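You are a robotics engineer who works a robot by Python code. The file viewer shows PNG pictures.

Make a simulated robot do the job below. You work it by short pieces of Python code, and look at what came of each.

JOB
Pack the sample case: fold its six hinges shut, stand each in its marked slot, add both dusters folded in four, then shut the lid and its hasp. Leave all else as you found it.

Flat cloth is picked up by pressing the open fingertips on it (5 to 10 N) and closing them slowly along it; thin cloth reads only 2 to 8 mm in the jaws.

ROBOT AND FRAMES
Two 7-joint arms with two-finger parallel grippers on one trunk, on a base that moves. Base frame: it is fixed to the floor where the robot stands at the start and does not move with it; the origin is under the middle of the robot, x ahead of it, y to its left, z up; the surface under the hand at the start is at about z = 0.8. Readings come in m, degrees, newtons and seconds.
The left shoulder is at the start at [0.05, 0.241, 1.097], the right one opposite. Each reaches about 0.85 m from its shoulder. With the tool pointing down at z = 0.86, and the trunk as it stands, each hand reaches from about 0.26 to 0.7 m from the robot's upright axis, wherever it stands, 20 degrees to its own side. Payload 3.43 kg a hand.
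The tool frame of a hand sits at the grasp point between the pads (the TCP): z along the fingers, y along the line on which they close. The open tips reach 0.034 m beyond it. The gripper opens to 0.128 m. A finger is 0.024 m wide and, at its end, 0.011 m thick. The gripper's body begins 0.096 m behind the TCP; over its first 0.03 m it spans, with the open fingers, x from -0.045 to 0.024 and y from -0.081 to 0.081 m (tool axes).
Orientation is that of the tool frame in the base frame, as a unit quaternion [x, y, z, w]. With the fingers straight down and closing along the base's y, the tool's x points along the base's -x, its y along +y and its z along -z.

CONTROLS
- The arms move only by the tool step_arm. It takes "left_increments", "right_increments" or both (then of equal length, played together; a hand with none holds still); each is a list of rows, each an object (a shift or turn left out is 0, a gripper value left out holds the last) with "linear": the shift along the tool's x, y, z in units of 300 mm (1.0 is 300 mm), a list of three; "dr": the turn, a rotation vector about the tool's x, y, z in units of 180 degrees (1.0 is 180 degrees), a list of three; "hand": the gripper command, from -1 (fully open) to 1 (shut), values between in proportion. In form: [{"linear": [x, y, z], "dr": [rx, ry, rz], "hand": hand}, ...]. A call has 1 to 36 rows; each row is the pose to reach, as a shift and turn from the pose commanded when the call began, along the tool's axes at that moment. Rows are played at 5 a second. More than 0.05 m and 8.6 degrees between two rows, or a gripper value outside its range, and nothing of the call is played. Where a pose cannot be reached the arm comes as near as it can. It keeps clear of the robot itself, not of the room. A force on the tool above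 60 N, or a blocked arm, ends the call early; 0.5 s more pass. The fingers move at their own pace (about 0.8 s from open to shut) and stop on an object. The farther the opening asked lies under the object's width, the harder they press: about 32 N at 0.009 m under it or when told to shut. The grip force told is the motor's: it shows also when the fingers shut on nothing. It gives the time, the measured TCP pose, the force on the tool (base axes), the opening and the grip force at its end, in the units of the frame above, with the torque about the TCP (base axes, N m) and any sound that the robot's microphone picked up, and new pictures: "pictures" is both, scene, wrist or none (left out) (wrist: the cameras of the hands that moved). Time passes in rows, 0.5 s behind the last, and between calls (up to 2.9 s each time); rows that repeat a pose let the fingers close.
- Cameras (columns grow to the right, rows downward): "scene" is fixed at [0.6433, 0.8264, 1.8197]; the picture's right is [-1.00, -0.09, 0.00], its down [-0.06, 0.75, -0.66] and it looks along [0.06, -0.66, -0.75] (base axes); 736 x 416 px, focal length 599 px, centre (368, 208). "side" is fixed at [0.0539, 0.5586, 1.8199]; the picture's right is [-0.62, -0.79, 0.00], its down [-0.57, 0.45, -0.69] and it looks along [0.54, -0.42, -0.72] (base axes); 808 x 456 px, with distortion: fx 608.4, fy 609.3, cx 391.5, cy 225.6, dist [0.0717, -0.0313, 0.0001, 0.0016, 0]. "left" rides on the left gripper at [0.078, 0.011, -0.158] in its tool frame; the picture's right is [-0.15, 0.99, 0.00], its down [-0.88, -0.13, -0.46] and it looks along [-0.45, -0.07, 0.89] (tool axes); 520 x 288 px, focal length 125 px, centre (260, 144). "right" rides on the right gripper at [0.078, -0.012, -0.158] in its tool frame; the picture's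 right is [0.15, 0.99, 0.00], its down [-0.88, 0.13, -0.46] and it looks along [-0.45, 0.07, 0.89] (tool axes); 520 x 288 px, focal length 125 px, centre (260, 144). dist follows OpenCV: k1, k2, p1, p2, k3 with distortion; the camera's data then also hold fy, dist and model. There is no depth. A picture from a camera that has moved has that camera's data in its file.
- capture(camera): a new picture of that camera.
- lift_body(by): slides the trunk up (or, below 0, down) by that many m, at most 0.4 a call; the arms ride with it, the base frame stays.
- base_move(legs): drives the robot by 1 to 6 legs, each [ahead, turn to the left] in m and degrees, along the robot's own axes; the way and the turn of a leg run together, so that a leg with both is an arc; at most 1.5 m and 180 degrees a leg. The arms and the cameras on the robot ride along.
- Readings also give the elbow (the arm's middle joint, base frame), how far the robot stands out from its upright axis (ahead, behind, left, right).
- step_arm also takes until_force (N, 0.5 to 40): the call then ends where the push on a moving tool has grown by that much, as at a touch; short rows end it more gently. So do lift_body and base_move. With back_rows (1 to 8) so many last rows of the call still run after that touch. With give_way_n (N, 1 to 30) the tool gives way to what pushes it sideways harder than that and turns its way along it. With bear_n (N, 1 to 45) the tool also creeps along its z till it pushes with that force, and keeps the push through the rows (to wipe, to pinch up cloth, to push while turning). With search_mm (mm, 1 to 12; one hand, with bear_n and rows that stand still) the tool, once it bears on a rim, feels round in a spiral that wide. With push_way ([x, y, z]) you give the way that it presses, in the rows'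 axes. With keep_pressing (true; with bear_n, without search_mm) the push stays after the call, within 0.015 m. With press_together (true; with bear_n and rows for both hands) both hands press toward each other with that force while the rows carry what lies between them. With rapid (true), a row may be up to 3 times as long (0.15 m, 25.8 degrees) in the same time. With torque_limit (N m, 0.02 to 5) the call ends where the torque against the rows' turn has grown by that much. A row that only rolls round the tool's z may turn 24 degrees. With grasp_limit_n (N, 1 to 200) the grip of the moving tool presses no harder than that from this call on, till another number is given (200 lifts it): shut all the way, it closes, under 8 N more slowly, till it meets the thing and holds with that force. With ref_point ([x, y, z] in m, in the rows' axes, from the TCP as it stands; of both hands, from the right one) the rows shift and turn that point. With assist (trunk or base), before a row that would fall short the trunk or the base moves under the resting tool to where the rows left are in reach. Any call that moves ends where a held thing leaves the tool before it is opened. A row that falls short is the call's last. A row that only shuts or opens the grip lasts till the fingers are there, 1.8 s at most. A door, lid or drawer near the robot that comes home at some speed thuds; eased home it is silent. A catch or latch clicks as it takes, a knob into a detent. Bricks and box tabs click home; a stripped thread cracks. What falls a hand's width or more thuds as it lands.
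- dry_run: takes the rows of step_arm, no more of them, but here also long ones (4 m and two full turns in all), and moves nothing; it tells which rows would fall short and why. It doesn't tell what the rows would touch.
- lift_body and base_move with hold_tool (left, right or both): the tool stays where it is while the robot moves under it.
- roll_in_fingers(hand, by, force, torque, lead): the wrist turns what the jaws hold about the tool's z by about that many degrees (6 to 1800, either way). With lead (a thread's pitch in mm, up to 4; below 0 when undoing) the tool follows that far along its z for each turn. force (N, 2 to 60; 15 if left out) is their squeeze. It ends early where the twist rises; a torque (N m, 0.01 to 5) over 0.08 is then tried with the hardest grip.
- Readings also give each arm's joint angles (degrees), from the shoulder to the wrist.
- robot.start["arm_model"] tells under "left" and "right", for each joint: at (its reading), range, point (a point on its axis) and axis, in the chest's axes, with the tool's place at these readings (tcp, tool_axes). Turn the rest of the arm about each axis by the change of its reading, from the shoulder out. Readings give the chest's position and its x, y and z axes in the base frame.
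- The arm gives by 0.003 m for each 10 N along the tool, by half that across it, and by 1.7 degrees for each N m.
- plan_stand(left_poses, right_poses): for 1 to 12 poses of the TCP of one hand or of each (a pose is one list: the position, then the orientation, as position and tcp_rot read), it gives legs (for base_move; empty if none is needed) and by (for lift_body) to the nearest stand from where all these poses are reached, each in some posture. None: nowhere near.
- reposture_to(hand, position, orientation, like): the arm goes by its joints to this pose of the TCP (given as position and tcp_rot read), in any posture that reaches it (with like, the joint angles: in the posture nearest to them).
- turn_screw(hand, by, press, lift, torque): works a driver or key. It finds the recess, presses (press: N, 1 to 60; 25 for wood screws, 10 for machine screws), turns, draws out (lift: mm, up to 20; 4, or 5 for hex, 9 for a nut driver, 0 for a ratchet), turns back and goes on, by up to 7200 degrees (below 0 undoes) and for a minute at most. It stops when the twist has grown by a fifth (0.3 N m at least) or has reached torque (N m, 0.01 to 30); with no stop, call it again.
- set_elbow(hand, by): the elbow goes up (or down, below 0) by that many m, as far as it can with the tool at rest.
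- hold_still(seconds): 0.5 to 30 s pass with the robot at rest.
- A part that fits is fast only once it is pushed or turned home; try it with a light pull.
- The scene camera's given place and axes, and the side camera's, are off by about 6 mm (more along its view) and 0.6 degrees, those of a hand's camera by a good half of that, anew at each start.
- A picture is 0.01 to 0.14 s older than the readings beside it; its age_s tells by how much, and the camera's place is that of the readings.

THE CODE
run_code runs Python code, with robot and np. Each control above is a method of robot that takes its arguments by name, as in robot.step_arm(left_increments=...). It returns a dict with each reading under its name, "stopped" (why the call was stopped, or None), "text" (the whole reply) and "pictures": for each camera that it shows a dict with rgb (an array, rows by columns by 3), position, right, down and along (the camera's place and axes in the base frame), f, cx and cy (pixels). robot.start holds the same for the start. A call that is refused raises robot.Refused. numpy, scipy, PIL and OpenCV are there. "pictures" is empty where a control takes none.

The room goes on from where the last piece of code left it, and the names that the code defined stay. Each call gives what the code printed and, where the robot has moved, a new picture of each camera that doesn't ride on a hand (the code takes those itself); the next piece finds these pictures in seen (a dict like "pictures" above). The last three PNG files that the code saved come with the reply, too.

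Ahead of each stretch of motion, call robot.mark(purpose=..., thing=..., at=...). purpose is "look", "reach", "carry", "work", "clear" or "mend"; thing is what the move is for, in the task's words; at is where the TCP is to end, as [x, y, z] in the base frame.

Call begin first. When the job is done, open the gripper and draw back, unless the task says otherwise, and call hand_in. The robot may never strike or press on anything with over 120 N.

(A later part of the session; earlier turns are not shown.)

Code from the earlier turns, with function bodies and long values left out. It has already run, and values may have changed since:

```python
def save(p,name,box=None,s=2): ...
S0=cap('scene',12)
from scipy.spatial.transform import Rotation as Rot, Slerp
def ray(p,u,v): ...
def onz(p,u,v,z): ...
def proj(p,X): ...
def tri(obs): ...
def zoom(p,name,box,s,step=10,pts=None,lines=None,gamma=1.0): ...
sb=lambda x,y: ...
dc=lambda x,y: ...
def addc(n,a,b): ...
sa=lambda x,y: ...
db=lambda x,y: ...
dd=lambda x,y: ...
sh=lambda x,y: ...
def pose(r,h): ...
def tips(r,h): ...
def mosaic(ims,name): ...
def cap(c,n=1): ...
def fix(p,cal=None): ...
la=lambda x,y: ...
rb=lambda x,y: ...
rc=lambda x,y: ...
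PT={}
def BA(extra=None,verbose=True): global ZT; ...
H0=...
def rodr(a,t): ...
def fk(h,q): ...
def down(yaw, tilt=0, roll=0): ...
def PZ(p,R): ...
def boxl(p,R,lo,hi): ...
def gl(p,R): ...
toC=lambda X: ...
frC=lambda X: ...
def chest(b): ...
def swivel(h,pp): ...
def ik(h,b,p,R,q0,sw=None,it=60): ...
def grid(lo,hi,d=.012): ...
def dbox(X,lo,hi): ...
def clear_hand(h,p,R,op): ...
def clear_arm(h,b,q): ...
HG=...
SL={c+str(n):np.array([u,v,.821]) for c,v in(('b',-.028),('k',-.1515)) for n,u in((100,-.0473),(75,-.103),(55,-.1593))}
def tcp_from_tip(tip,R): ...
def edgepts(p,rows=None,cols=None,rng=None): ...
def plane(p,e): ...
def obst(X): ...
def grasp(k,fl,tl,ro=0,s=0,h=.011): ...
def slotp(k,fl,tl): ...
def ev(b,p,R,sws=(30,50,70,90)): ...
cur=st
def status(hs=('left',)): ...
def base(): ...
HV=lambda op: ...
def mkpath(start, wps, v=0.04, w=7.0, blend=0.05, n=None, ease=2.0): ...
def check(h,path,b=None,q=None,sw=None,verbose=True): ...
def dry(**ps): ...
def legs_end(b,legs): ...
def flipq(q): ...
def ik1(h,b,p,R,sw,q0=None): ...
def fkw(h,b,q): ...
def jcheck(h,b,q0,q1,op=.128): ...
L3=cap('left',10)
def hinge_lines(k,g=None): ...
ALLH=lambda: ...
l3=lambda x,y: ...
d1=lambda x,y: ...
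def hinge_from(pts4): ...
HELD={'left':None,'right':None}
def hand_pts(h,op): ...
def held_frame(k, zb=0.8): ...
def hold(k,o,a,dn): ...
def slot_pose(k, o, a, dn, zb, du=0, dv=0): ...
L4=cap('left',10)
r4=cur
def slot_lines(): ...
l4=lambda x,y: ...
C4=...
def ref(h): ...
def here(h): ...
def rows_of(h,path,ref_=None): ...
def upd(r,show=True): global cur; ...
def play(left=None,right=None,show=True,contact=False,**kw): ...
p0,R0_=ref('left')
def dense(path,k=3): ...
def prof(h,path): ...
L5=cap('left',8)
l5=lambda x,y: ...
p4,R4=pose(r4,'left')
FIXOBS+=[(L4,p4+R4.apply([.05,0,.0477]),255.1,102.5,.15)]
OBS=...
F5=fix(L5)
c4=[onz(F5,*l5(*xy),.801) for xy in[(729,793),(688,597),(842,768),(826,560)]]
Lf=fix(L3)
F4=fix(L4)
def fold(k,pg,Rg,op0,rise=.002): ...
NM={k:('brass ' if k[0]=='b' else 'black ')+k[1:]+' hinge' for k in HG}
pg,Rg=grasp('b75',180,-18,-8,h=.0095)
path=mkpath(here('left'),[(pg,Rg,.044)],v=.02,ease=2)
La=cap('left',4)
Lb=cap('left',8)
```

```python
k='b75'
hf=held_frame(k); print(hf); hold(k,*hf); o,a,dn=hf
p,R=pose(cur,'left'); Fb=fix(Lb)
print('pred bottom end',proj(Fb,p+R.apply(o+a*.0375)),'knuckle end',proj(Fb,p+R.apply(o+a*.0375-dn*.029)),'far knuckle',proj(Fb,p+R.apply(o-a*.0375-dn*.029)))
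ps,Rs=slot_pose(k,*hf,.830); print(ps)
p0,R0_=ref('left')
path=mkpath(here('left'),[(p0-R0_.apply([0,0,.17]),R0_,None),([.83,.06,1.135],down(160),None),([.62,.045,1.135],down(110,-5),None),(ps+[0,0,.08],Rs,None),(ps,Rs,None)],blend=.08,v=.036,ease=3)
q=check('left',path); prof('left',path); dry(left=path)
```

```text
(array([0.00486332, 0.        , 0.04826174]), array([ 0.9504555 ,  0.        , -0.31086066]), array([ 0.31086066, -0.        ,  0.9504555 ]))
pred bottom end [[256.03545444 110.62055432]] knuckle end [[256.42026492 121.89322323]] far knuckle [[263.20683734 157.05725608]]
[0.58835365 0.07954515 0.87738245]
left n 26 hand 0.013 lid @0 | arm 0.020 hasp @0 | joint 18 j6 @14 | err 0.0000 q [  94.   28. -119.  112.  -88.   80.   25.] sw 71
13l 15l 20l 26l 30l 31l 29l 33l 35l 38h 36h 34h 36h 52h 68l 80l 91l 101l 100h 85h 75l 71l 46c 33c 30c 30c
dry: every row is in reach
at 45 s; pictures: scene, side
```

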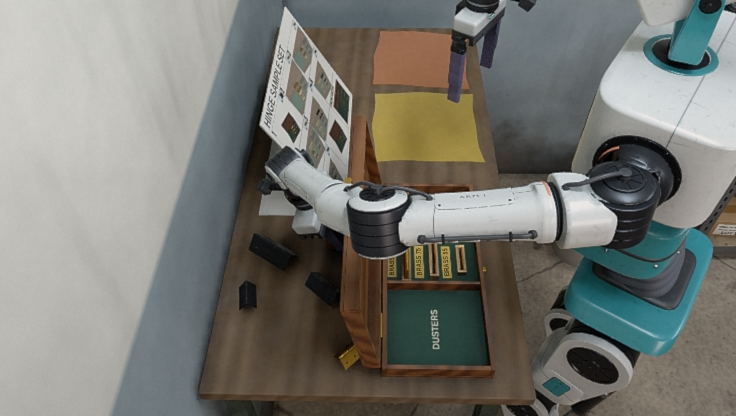

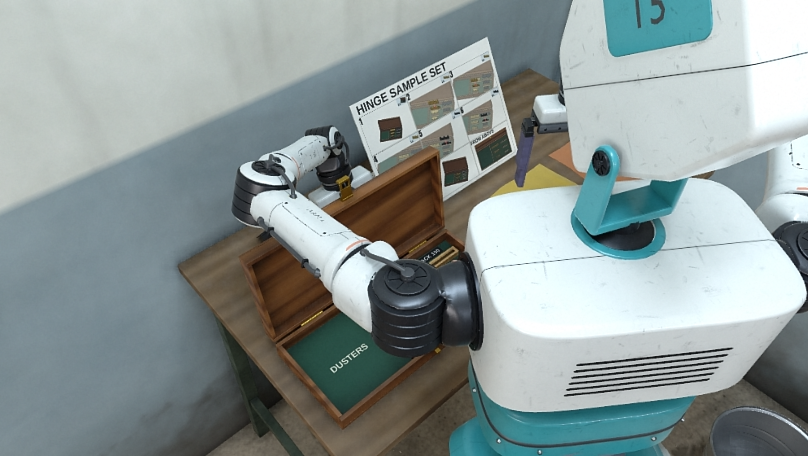

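```python
pr_=mkpath(here('right'),[([.44,-.34,1.06],down(-30),None)],n=len(path),ease=6)
check('right',pr_); dry(left=path,right=pr_)
robot.mark(purpose='carry',thing=NM[k],at=(ps-[0,0,.023]).tolist())
play(left=path,right=pr_); status(('left','right'))
def look_slot(k,hf,name='a.png'):
    global Lk,Fk
    Lk=cap('left',10); Fk=fix(Lk); p,R=pose(cur,'left'); o,a,dn=hf; L=HG[k]['L']/2
    ln=[[p+R.apply(o+a*s+[0,y,0]) for s,y in[(-L,.0035),(L,.0035),(L,-.0035),(-L,-.0035),(-L,.0035)]]]+slot_lines()
    u,v=proj(Fk,p+R.apply(o+a*L))[0]; box=(int(u)-20,int(v)-25,int(u)+20,int(v)+45)
    mosaic([zoom(Fk,None,box,16,gamma=.7,step=5),zoom(Fk,None,box,16,gamma=.7,step=5,lines=ln)],name); print(box)
    zoom(Fk,'b.png',(150,0,390,180),5,gamma=.8,step=20)
look_slot(k,hf)
```

```text
right n 26 hand 0.165 lid @0 | arm 0.323 lid @0 | joint 18 j6 @25 | err 0.0001 q [ 100.   59.  -88.  112.  -82.   97. -127.] sw 92
dry: every row is in reach
left [0.5883, 0.0793, 0.8776] F [-0.1, -1.7, -1.1] T [0.29, -0.09, 0.2] op 0.0059 grip 31.6 q [95.3, 28.0, -119.6, 112.4, -87.9, 79.3, 25.1] sw 70
right [0.4403, -0.3395, 1.0604] F [0.1, 0.7, -0.6] T [-0.15, 0.17, -0.02] op 0.1279 grip 0.0 q [99.5, 58.6, -87.9, 111.5, -81.6, 97.6, -126.4] sw 92
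t 50.2 base [0.215, 0.0976, -30.4] chest [0.2123, 0.1019, 1.2234]
(236, 84, 276, 154)
at 50 s; pictures: scene, side, a.png, b.png
```

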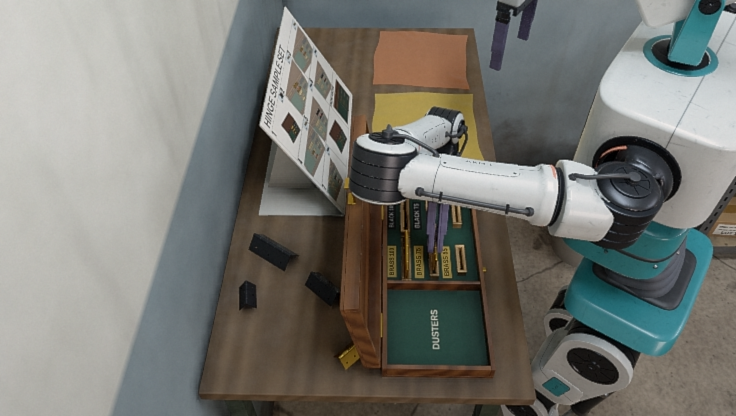

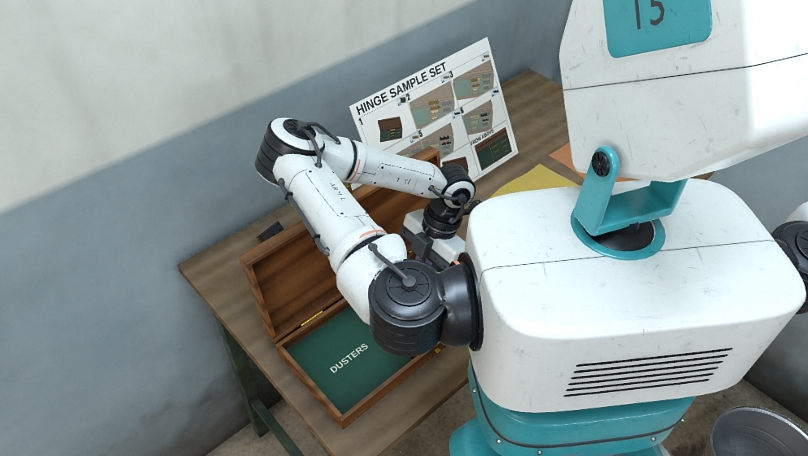

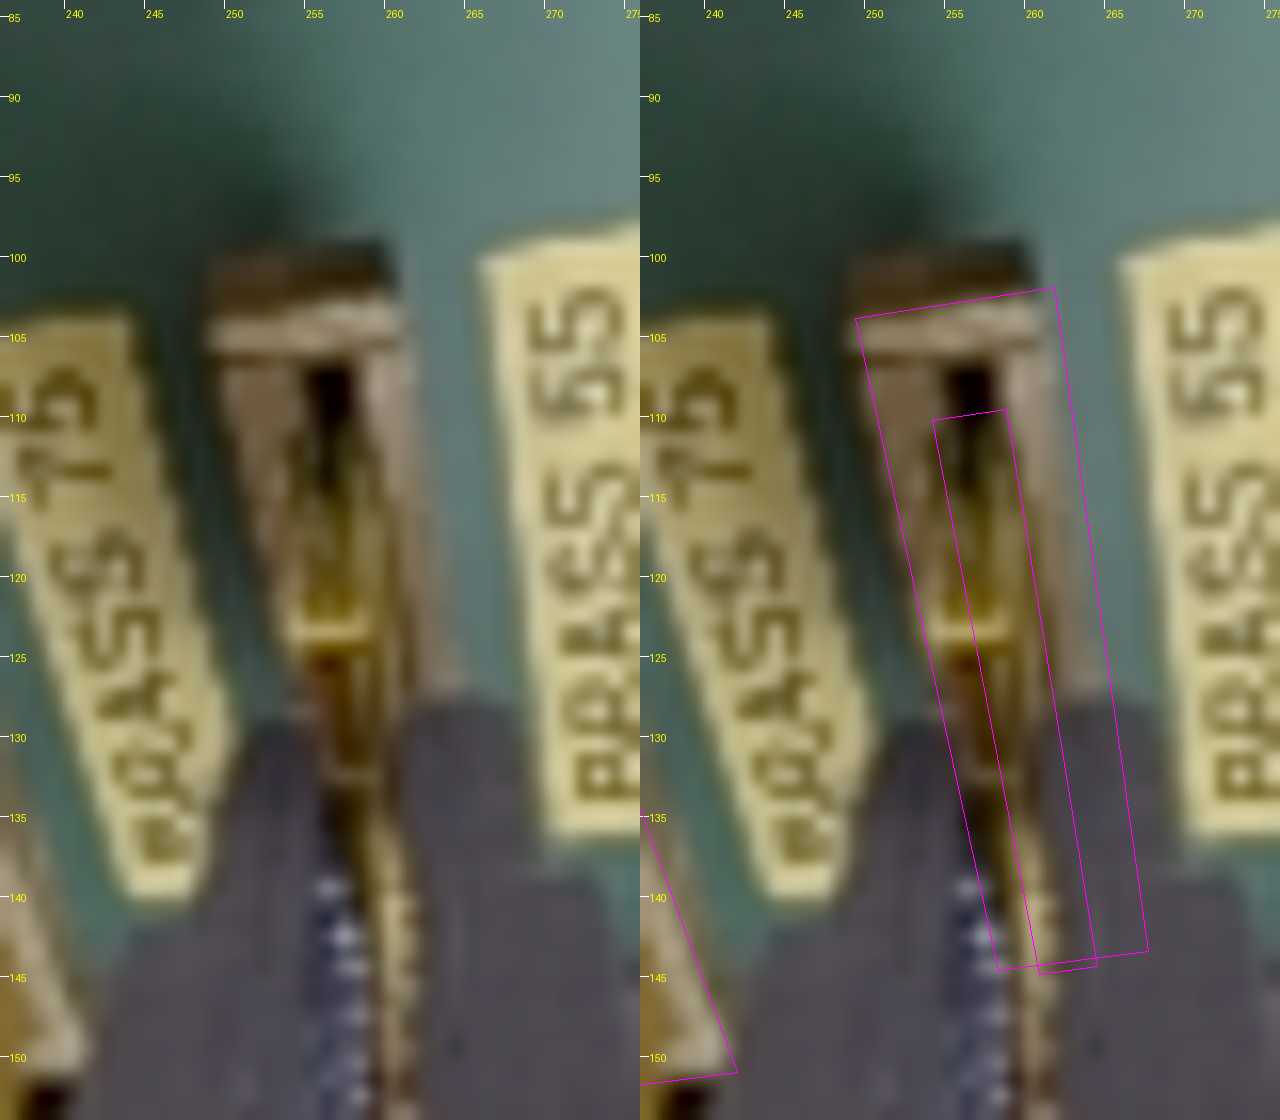

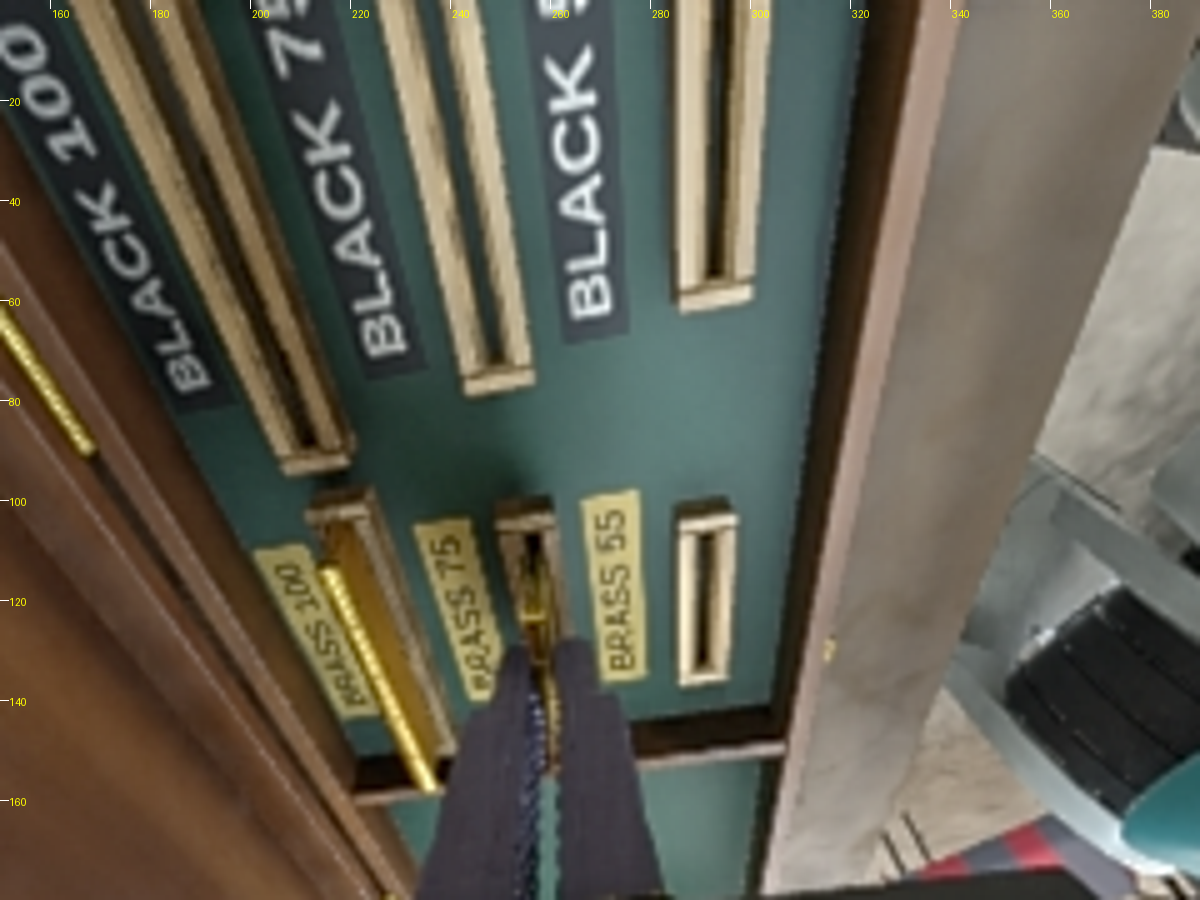

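```python
def insert(k,hf,du=0,dv=0,zend=.8065,f=15):
    pa,Rs=slot_pose(k,*hf,.823,du,dv); pb,_=slot_pose(k,*hf,zend,du,dv)
    path=mkpath(here('left'),[(pa,Rs,None)],v=.004,ease=0)+mkpath((pa,Rs,0),[(pb,Rs,None)],v=.0025,ease=0)
    r=play(left=path,until_force=f,contact=True); status()
    p,R=pose(cur,'left'); print('bottom',(toC(p+R.apply(hf[0]))-SL[k]+[0,0,.821]).round(4))
    Ld=cap('left',8); Sd=cap('scene',6); u,v=proj(fix(Sd),frC(SL[k]))[0].astype(int)
    mosaic([zoom(fix(Ld),None,(230,85,290,165),12,gamma=.7,step=5),zoom(fix(Sd),None,(u-25,v-40,u+25,v+40),12,gamma=.7)],'a.png')
insert(k,hf,.0005,-.001,.807)
```

```text
left [0.5879, 0.078, 0.8569] F [-3.7, 0.6, 4.8] T [-0.06, -0.08, 0.24] op 0.0059 grip 32.0 q [92.6, 27.1, -120.6, 110.2, -89.8, 77.6, 25.1] sw 70
t 52.2 base [0.215, 0.0976, -30.4] chest [0.2118, 0.102, 1.2235]
bottom [-7.000e-04 -1.600e-03  8.095e-01]
at 52 s; pictures: scene, side, a.png
```

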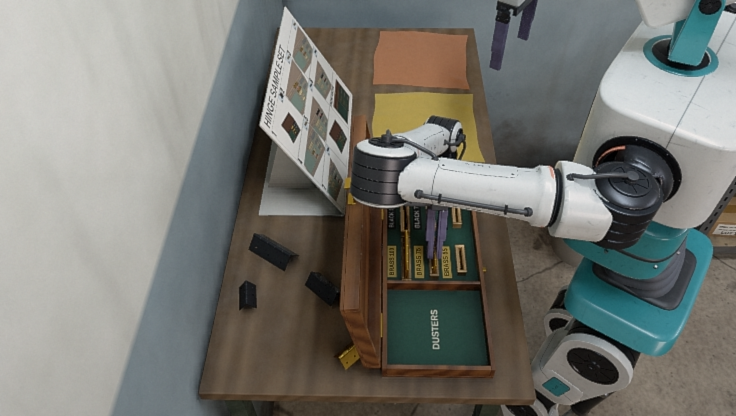

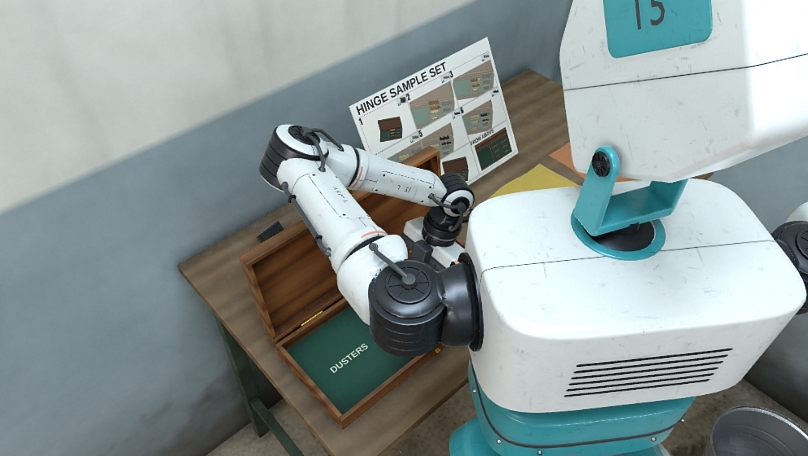

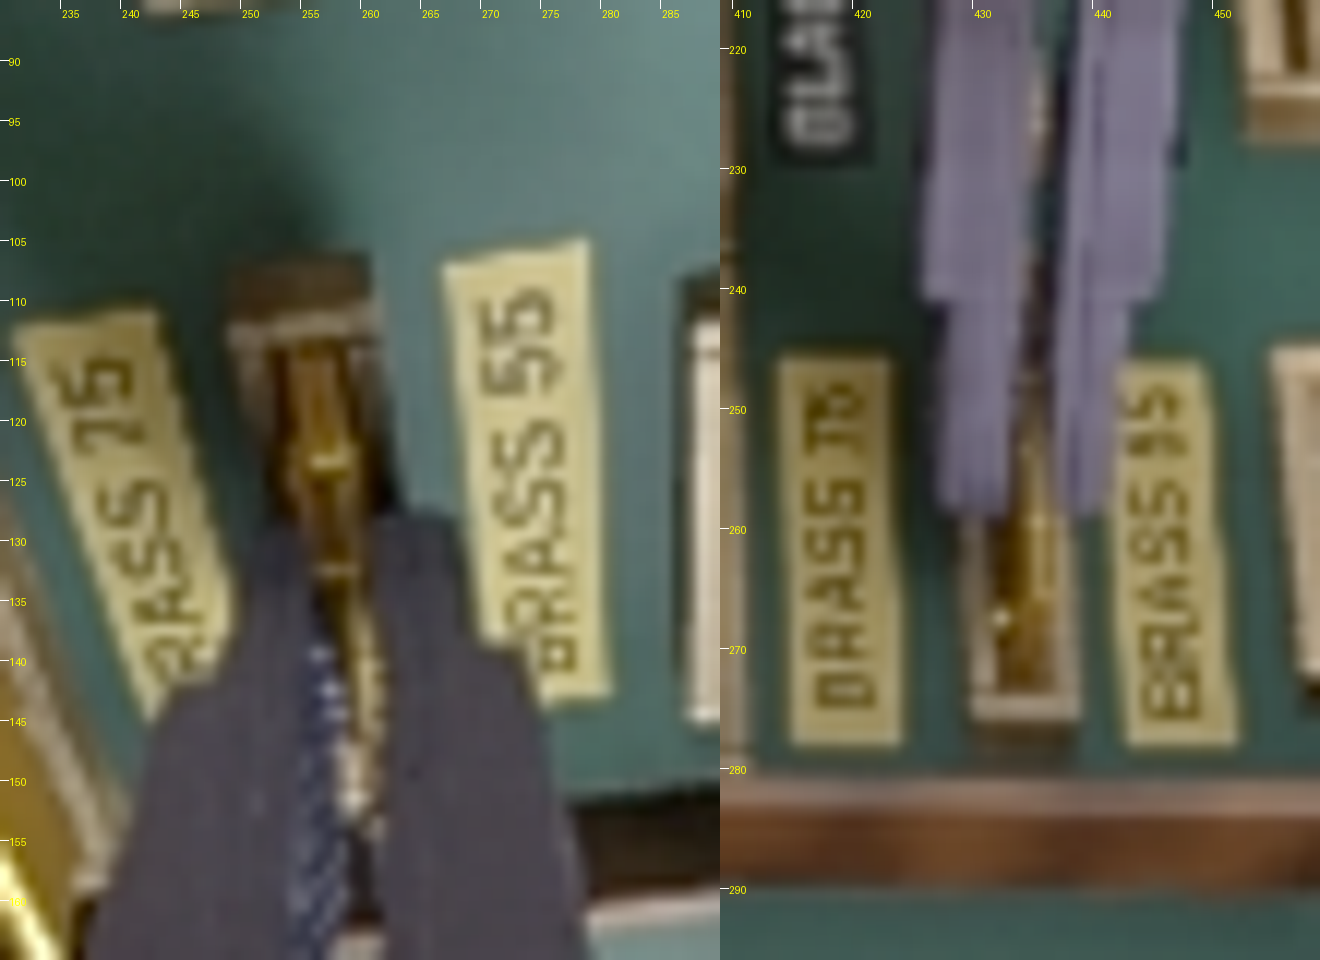

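```python
def release(k,op=.018):
    p0,R0_=ref('left'); pm,_=pose(cur,'left'); pt=np.array([pm[0],pm[1],pm[2]+.0005])
    robot.mark(purpose='clear',thing=NM[k],at=pt.tolist())
    A=cap('left',6); SA=cap('scene',6)
    play(left=[(pt,R0_,0),(pt,R0_,op)],contact=True); status(); HELD['left']=None
    B=cap('left',8); SB=cap('scene',6); u,v=proj(fix(SB),frC(SL[k]))[0].astype(int)
    mosaic([zoom(fix(A),None,(240,95,280,165),11,gamma=.7,step=5),zoom(fix(B),None,(240,95,280,165),11,gamma=.7,step=5),zoom(fix(SA),None,(u-15,v-35,u+15,v+35),11,gamma=.7,step=5),zoom(fix(SB),None,(u-15,v-35,u+15,v+35),11,gamma=.7,step=5)],'a.png')
release(k)
```

```text
left [0.5882, 0.0779, 0.858] F [-1.4, -0.1, 0.5] T [0.02, -0.22, 0.05] op 0.0179 grip 0.0 q [92.8, 27.1, -120.5, 110.4, -89.8, 77.8, 25.2] sw 70
t 53.1 base [0.215, 0.0976, -30.4] chest [0.2122, 0.1019, 1.2234]
at 53 s; pictures: scene, side, a.png
```

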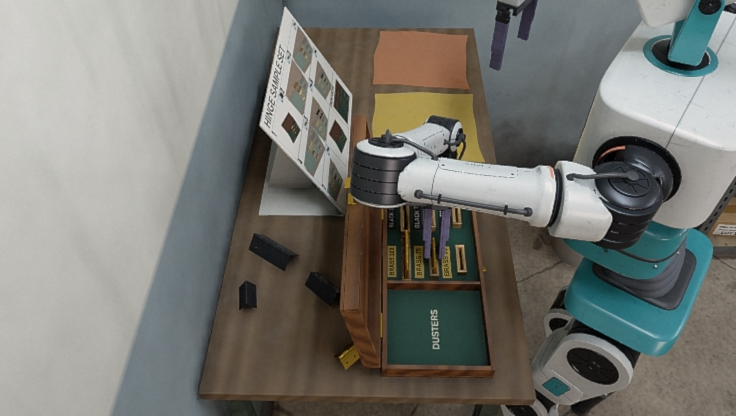

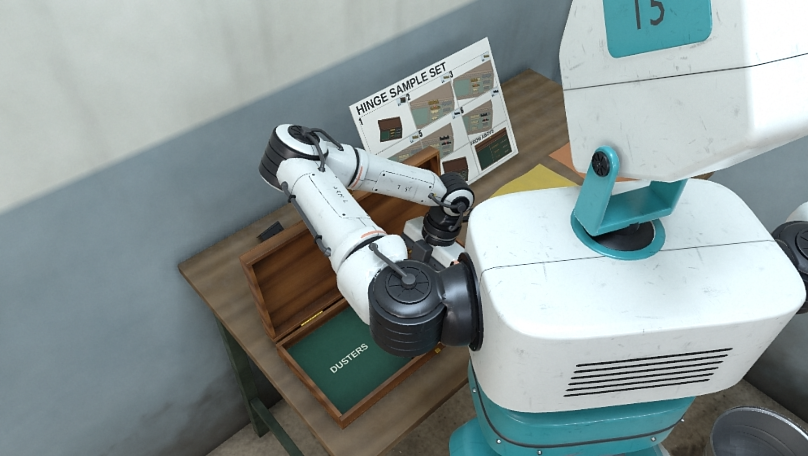

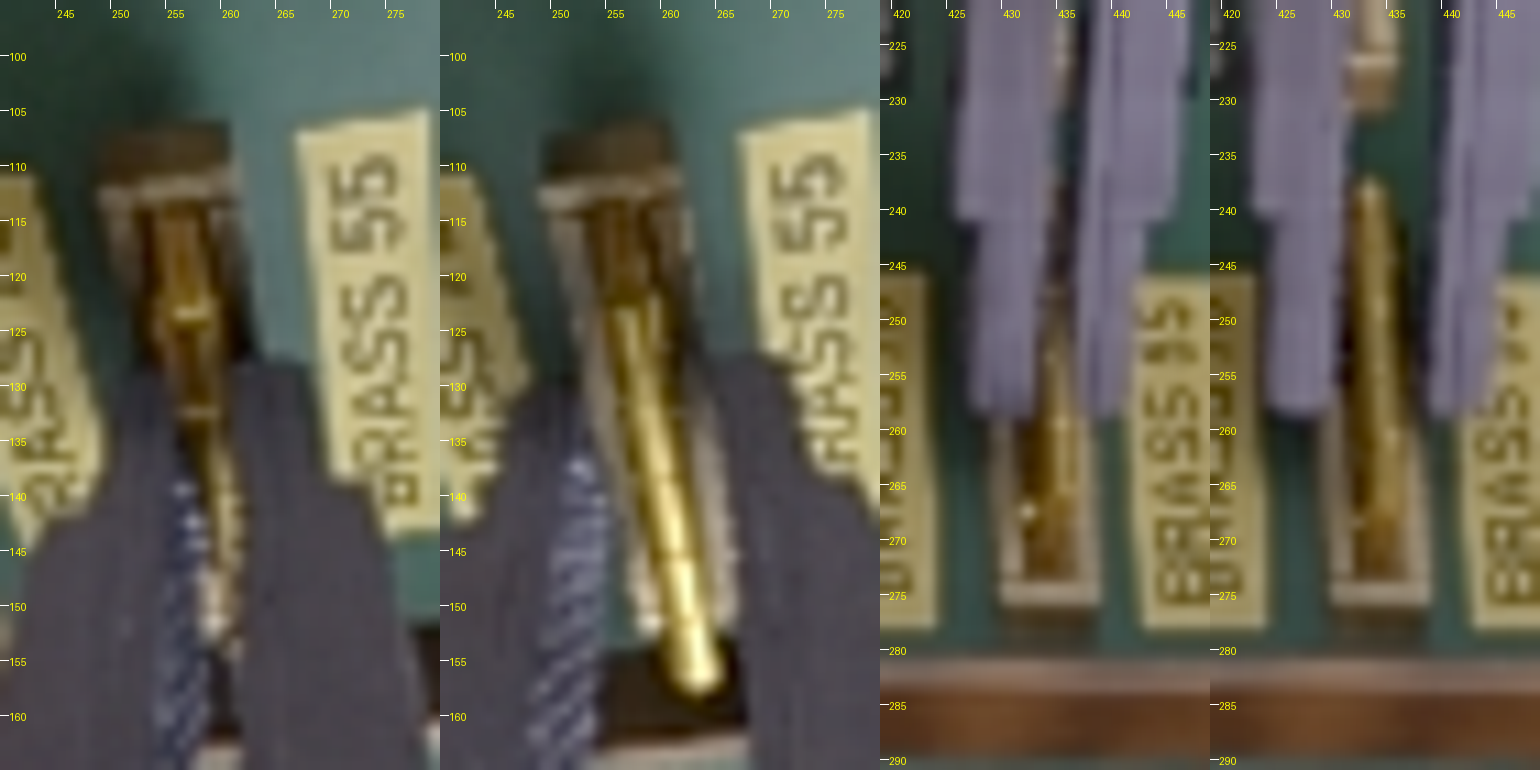

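```python
k='b55'
pg,Rg=grasp(k,180,-42,4,s=.008,h=.0085); print(pg,clear_hand('left',pg,Rg,.032))
p0,R0_=ref('left'); pre=pg-Rg.apply([0,0,.05])
cands={'top':[(p0+[0,-.008,.04],R0_,.018),([.62,.17,1.125],down(130,-3),.034),([.83,.27,1.125],down(190,-10),.034),(pg-Rg.apply([0,0,.15]),down(228,-36),.034),(pre,Rg,.034)],
'side':[(p0+[0,-.008,.04],R0_,.018),([.62,.22,.99],down(130,-3),.034),([.66,.44,.97],down(180,-15),.034),([.80,.45,.95],down(215,-32),.034),(pre,Rg,.034)]}
for nm,w in cands.items():
    path=mkpath(here('left'),w,blend=.08,v=.036,ease=2.5); print(nm)
    q=check('left',path); prof('left',path); check('left',mkpath((pre,Rg,.034),[(pg,Rg,.032)],v=.01),q=q); dry(left=path)
a_=np.radians(100); lidp=lambda s,v,t,a=a_:frC([.002-s*np.cos(a)+t*np.sin(a),v,.833+s*np.sin(a)+t*np.cos(a)])
LL=[[lidp(0,-.225,.031),lidp(0,.225,.031),lidp(.2,.225,.031),lidp(.2,.225,0),lidp(.2,-.225,0)],[lidp(.2,.225,.031),lidp(.2,-.225,.031),lidp(0,-.225,.031)]]
LL=[[A+(B-A)*t for A,B in zip(l,l[1:]) for t in np.linspace(0,1,12)] for l in LL]
zoom(fix(L3),'a.png',(240,0,400,100),7,lines=[LL[0][6:24]],gamma=.7)
zoom(fix(L5),'b.png',(140,100,370,200),6,lines=[LL[0][:14]],gamma=.7)
```

```text
[0.75908588 0.33027267 0.84173494] (np.float64(0.0057050723742071655), 'lid')
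top
left n 29 hand 0.019 wall @22 | arm 0.040 wall @24 | joint 9 j6 @16 | err 0.0001 q [  81.   67. -120.   46.  -35.   92.   46.] sw 55
59c 68c 62l 61l 59h 61h 78h 79l 75l 70l 62l 56h 51h 53h 61l 66l 70l 55w 39w 29w 23w 19w 19w 19w 25w 36w 29l 24l 23l
left n 8 hand 0.006 lid @7 | arm 0.064 wall @0 | joint 23 j6 @0 | err 0.0001 q [  78.   68. -120.   55.  -34.   84.   47.] sw 53
dry: every row is in reach
side
left n 26 hand 0.024 lid @25 | arm 0.058 wall @22 | joint 9 j6 @14 | err 0.0001 q [  86.   66. -131.   46.  -29.   91.   43.] sw 49
59c 67c 59l 50l 45l 45l 47l 50l 49l 45l 37l 36l 41l 34l 26l 29l 39l 47l 58l 56w 45w 43w 42l 27l 24l 23l
left n 8 hand 0.006 lid @7 | arm 0.063 wall @0 | joint 16 j3 @7 | err 0.0001 q [  84.   67. -131.   55.  -28.   82.   45.] sw 47
dry: every row is in reach
at 53 s; pictures: scene, side, a.png, b.png
```

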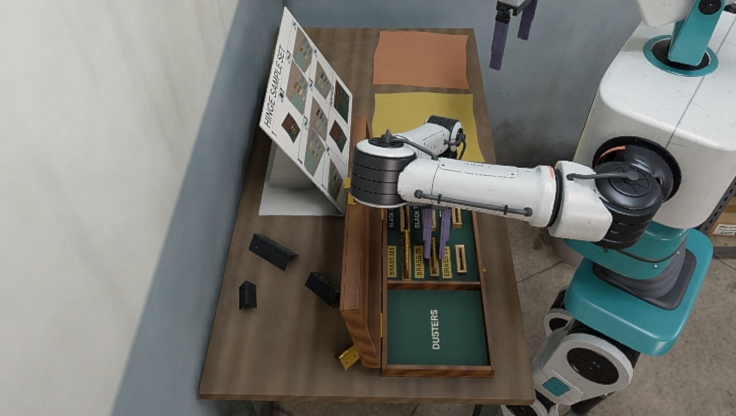

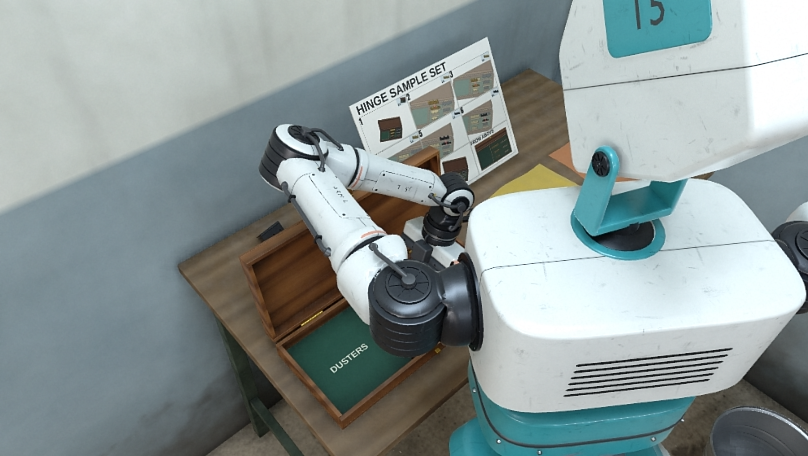

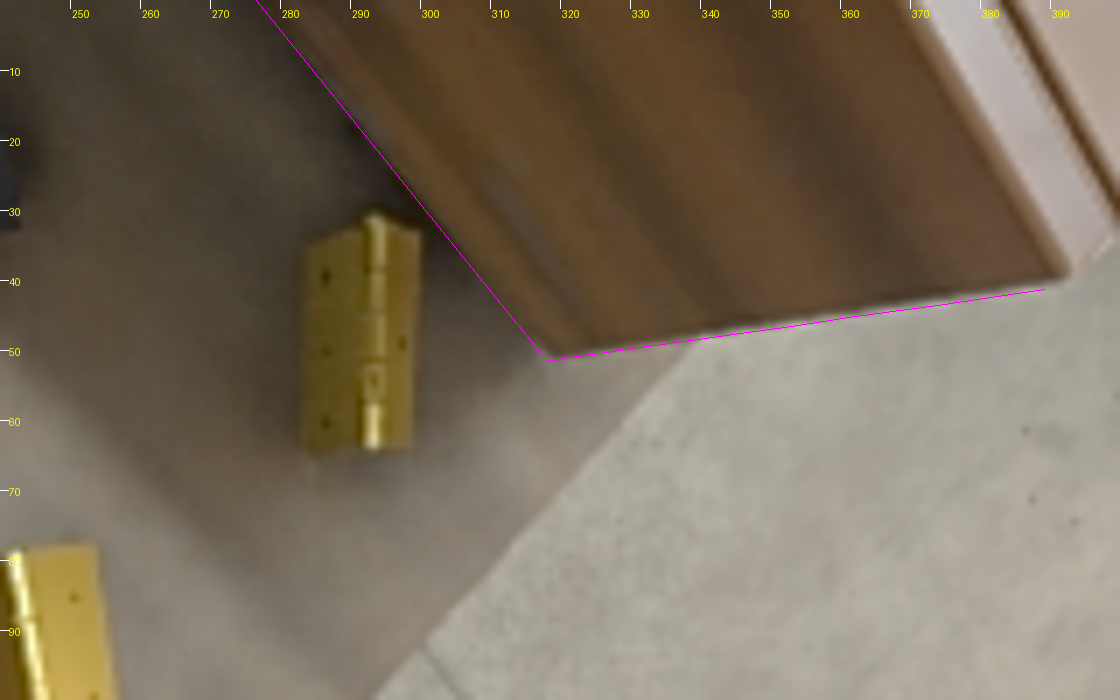

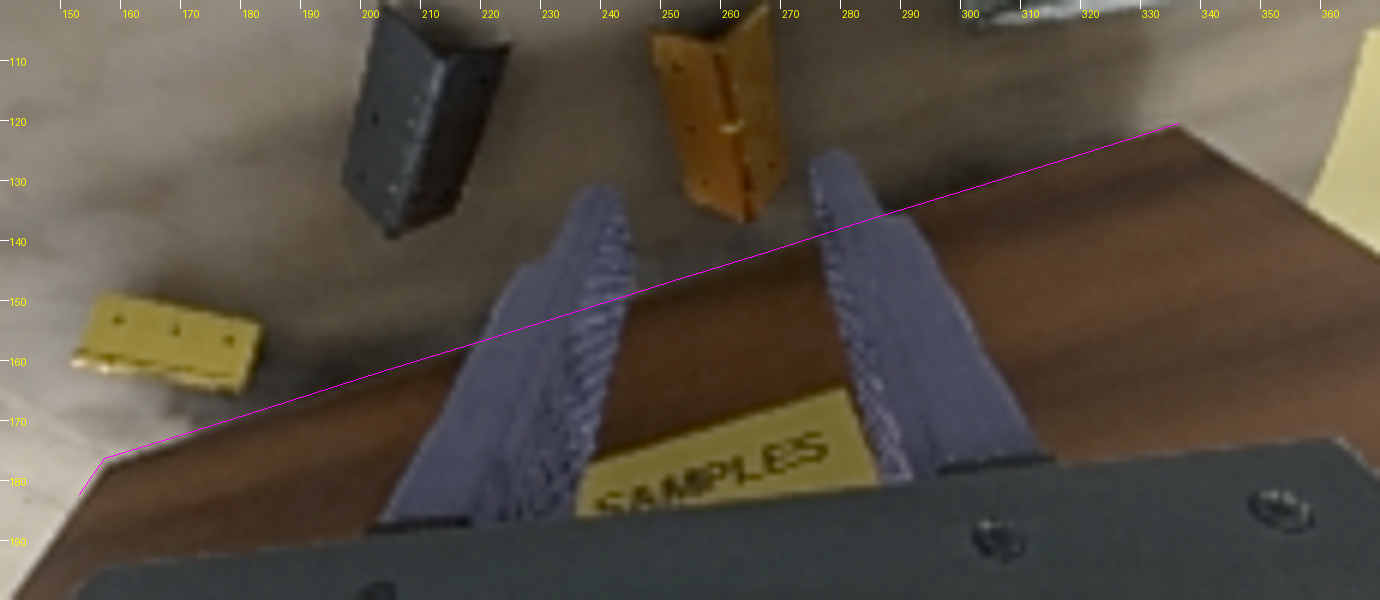

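```python
w=[(p0+[0,-.008,.04],R0_,.018),([.61,.22,.99],down(130,-3),.034),([.655,.45,.97],down(180,-15),.034),([.80,.46,.95],down(215,-32),.034),(pre,Rg,.034)]
path=mkpath(here('left'),w,blend=.08,v=.034,ease=2.5)
q=check('left',path); prof('left',path); dry(left=path)
robot.mark(purpose='reach',thing=NM[k],at=pg.tolist())
play(left=path); status()
L6=cap('left',10); F6=fix(L6)
mosaic([zoom(F6,None,(225,85,295,175),11,gamma=.7),zoom(F6,None,(225,85,295,175),11,gamma=.7,lines=hinge_lines(k))],'a.png')
```

```text
left n 27 hand 0.024 lid @26 | arm 0.057 wall @23 | joint 7 j4 @8 | err 0.0001 q [  86.   66. -131.   46.  -28.   91.   43.] sw 48
59c 67c 62l 55l 51l 50l 52l 54l 53l 49l 45l 44l 49l 41l 29l 29l 41l 52l 60l 65w 50w 44w 43w 41l 26l 24l 23l
dry: every row is in reach
left [0.7839, 0.3529, 0.8791] F [2.7, -2.3, -0.3] T [0.11, 0.52, -0.22] op 0.0328 grip 0.2 q [81.2, 66.7, -120.8, 45.7, -33.7, 92.4, 45.0] sw 54
t 59.0 base [0.215, 0.0976, -30.4] chest [0.2123, 0.1019, 1.2241]
at 59 s; pictures: scene, side, a.png
```

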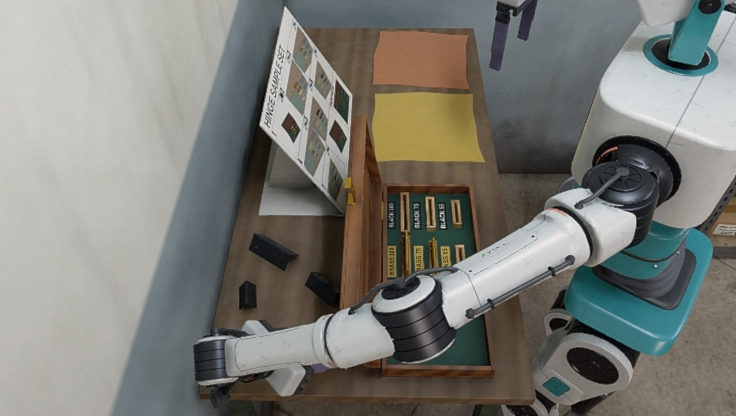

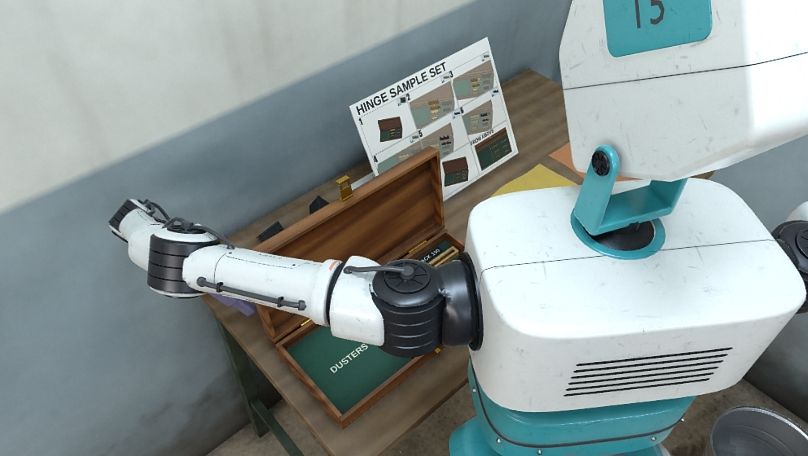

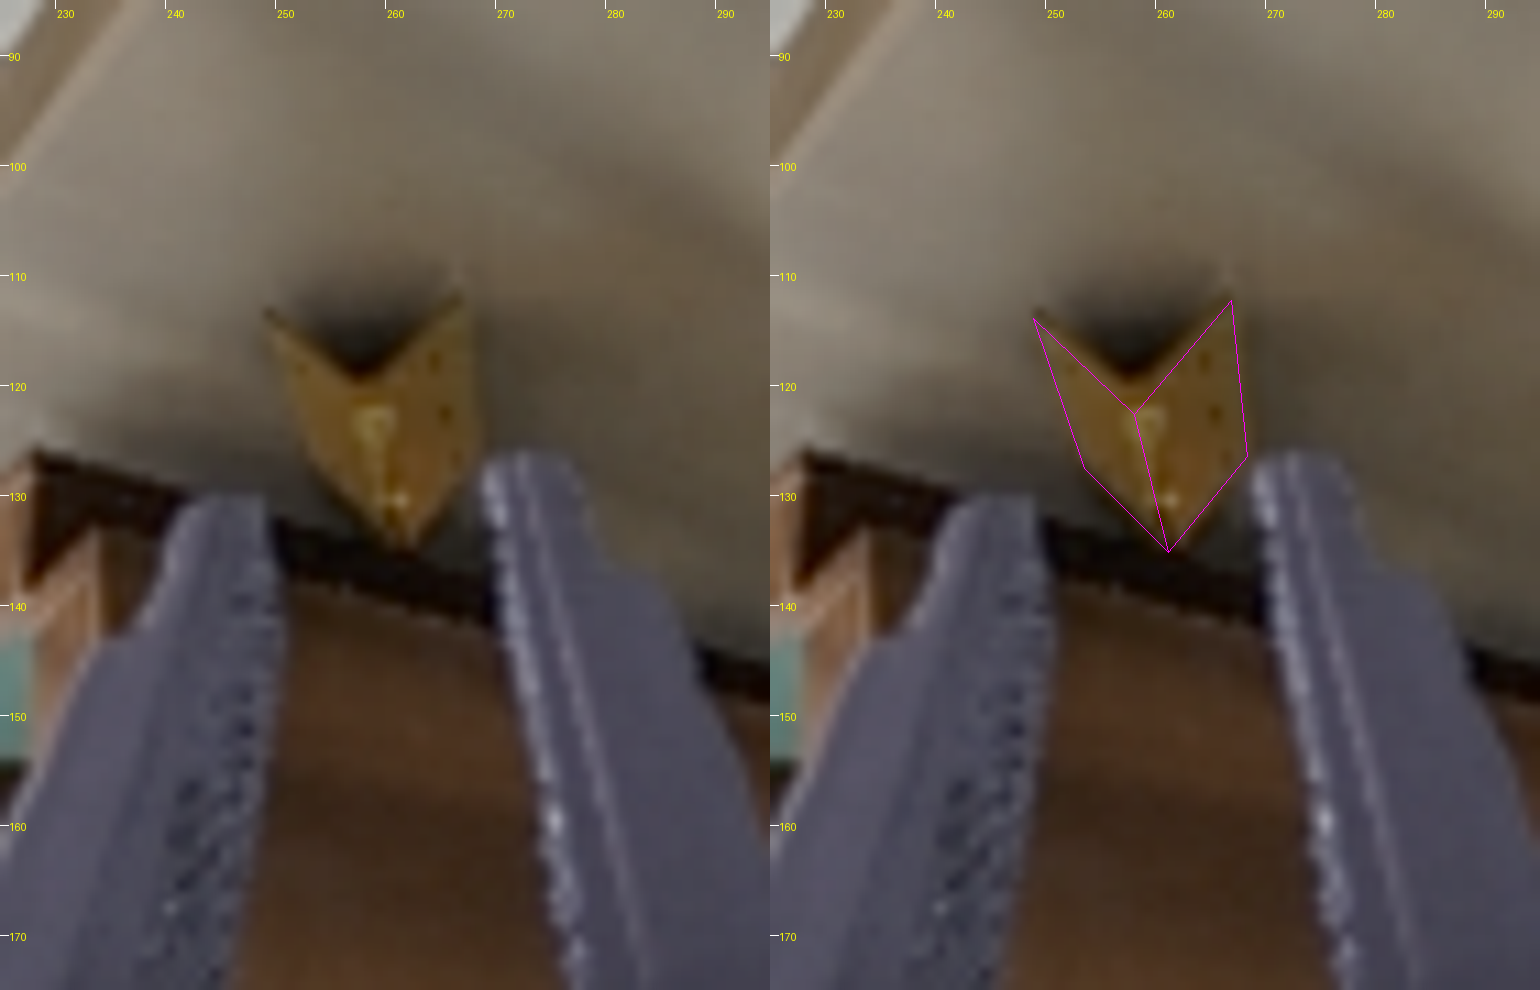

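```python
pg,Rg=grasp(k,180,-42,4,s=.008,h=.008)
path=mkpath(here('left'),[(pg,Rg,.032)],v=.012,ease=2); check('left',path)
play(left=path); status()
La=cap('left',4)
fold(k,pg,Rg,.032,.0015)
Lb=cap('left',10); Sb=cap('scene',6); Db=cap('side',6)
hf=held_frame(k); print(hf); hold(k,*hf); o,a,dn=hf
p,R=pose(cur,'left'); Fb=fix(Lb)
def held_lines(k,hf,w):
    p,R=pose(cur,'left'); o,a,dn=hf; L=HG[k]['L']/2
    return [[p+R.apply(o+a*s-dn*t) for s,t in[(-L,0),(L,0),(L,w),(-L,w),(-L,0)]]]
hl=held_lines(k,hf,.0265); print(proj(Fb,np.array(hl[0])).round(1))
mosaic([zoom(fix(La),None,(230,95,290,165),11,gamma=.6),zoom(Fb,None,(240,95,280,165),11,gamma=.6),zoom(Fb,None,(240,95,280,165),11,gamma=.6,lines=hl)],'a.png')
mosaic([zoom(fix(Sb),None,(320,335,370,385),12,gamma=.6),zoom(fix(Sb),None,(320,335,370,385),12,gamma=.6,lines=hl)],'b.png')
```

```text
left n 7 hand 0.006 lid @6 | arm 0.064 wall @0 | joint 23 j6 @0 | err 0.0001 q [  78.   68. -121.   54.  -33.   83.   47.] sw 53
left [0.759, 0.3293, 0.8408] F [0.8, -2.1, 1.3] T [0.24, 0.01, 0.05] op 0.0328 grip 0.0 q [77.6, 67.7, -120.6, 54.2, -33.2, 83.5, 46.7] sw 53
t 60.6 base [0.215, 0.0976, -30.4] chest [0.2122, 0.1019, 1.2241]
left [0.7589, 0.3298, 0.8428] F [0.9, -2.0, 2.0] T [0.25, 0.05, -0.13] op 0.0051 grip 32.3 q [78.0, 68.1, -120.5, 54.6, -33.5, 83.6, 47.0] sw 53
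t 63.7 base [0.215, 0.0976, -30.4] chest [0.2122, 0.1019, 1.2241]
(array([0.00620145, 0.        , 0.05208183]), array([ 0.74254888,  0.        , -0.66979188]), array([ 0.66979188, -0.        ,  0.74254888]))
[[260.7 135. ]
 [256.9 119.9]
 [258.5 135.7]
 [262.1 147.9]
 [260.7 135. ]]
at 64 s; pictures: scene, side, a.png, b.png
```

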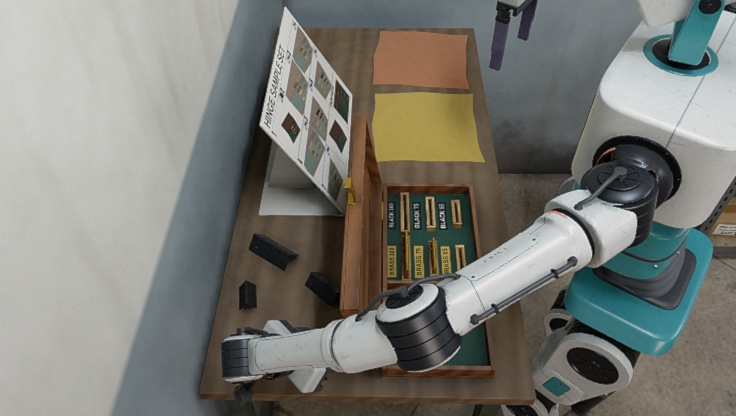

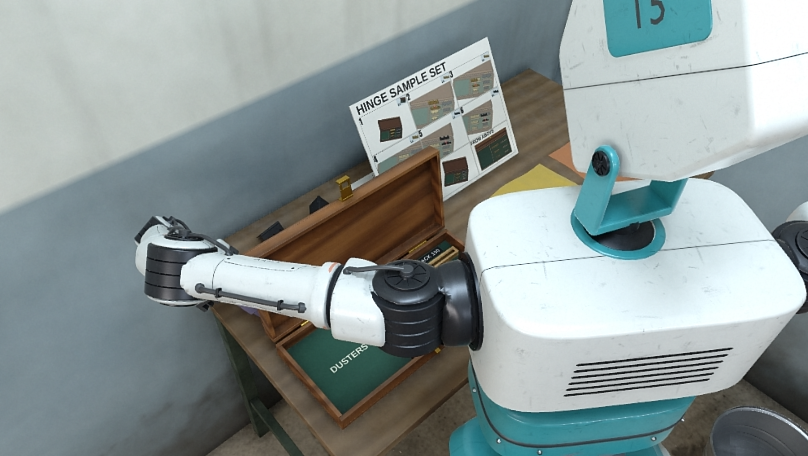

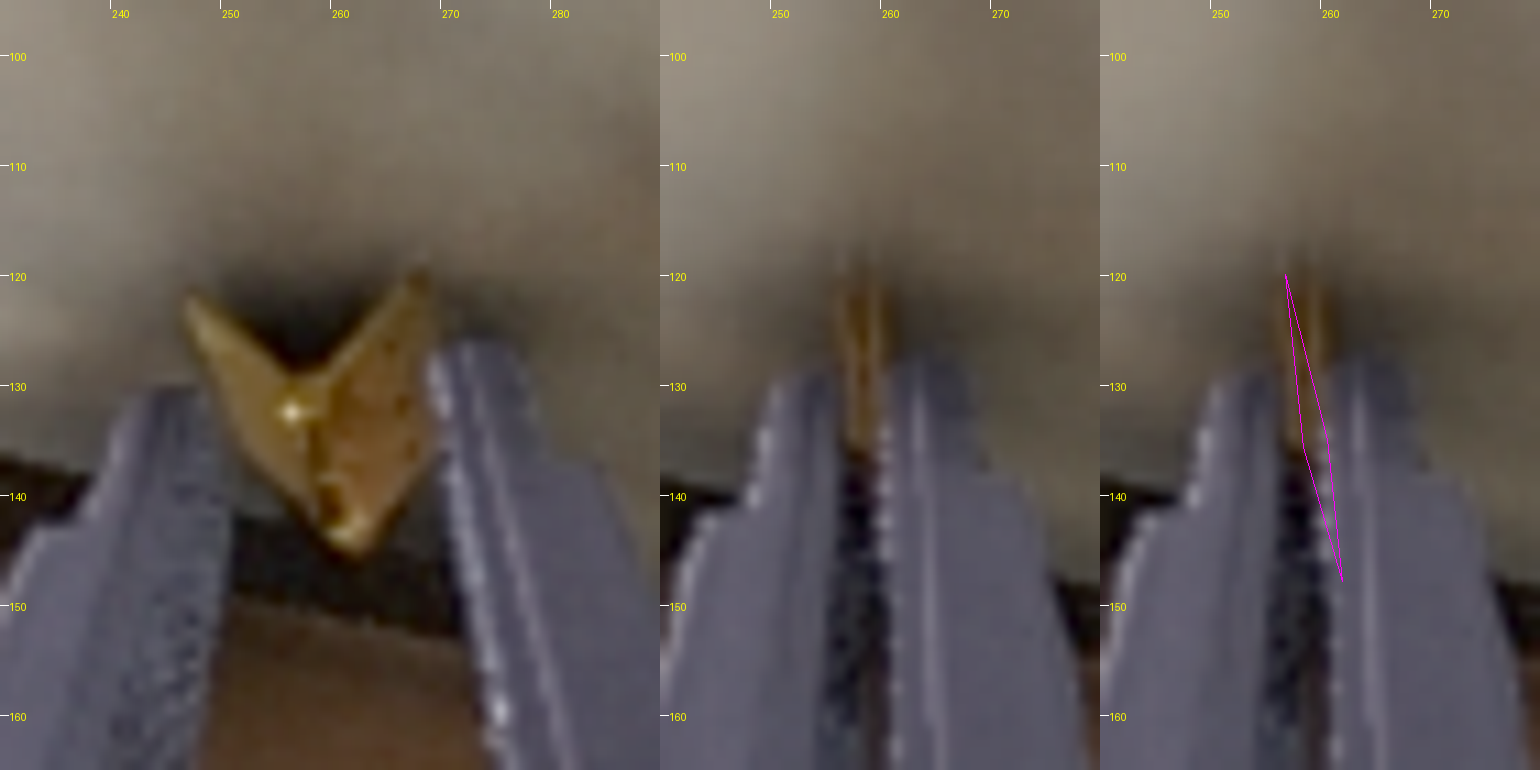

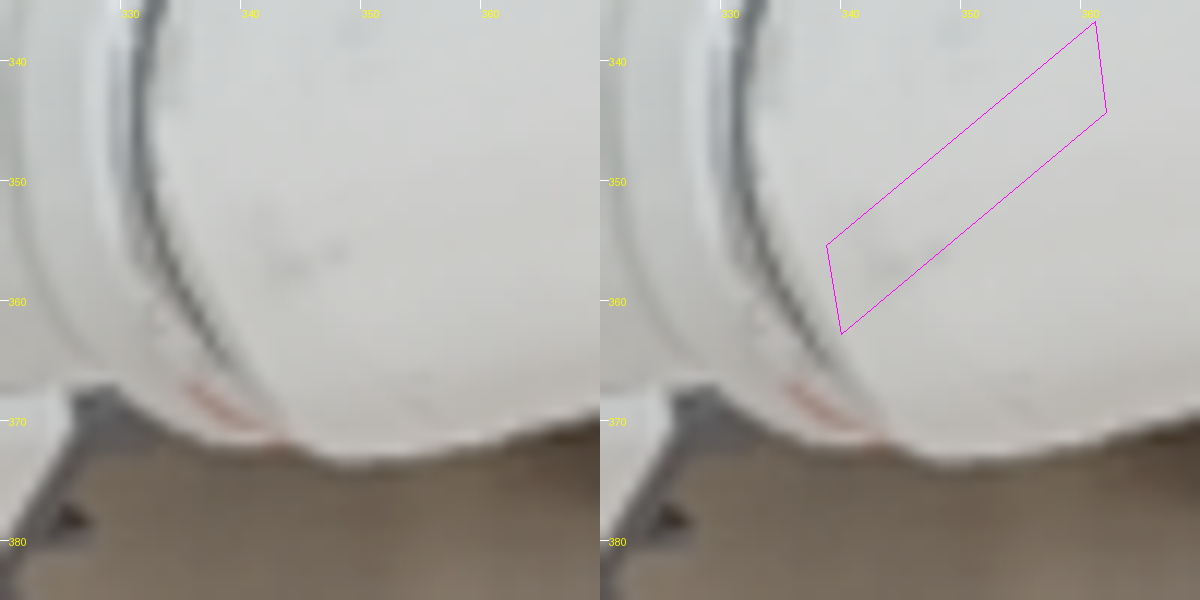

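```python
ps,Rs=slot_pose(k,*hf,.829); print(ps)
p0,R0_=ref('left')
cands={'top':[(p0-R0_.apply([0,0,.13]),R0_,None),([.83,.28,1.12],down(190,-8),None),([.63,.17,1.125],down(125,-8),None),(ps+[0,-.01,.08],Rs,None),(ps,Rs,None)],
'side':[(p0-R0_.apply([0,0,.06]),R0_,None),([.80,.46,.95],down(215,-32),None),([.655,.46,.97],down(175,-15),None),([.60,.22,.98],down(120,-20),None),(ps+[0,0,.06],Rs,None),(ps,Rs,None)]}
PP={}
for nm,w in cands.items():
    path=PP[nm]=mkpath(here('left'),w,blend=.08,v=.036,ease=3); print(nm)
    q=check('left',path); prof('left',path); dry(left=path)
```

```text
[0.53333583 0.05633543 0.87182699]
top
left n 33 hand 0.005 lid @0 | arm 0.031 wall @5 | joint 10 j6 @15 | err 0.0001 q [  90.    3. -124.   91.  -70.   94.   26.] sw 65
5l 11l 22l 34l 24w 18w 17w 18w 22w 28w 36l 42l 37l 30l 26l 22l 22l 29l 42l 55h 63h 77h 90h 93h 89h 94h 101l 90c 63c 39c 26c 21c 21c
dry: every row is in reach
side
left n 29 hand 0.005 lid @0 | arm 0.055 wall @4 | joint 8 j6 @13 | err 0.0000 q [  86.    5. -119.   91.  -74.   98.   28.] sw 71
5l 11l 21l 26l 38l 41w 49w 67w 61l 55l 45l 32l 31l 40l 41l 33l 30l 32l 34h 41l 48l 58h 73c 67c 58c 39c 26c 21c 21c
dry: every row is in reach
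at 64 s; pictures: scene, side
```

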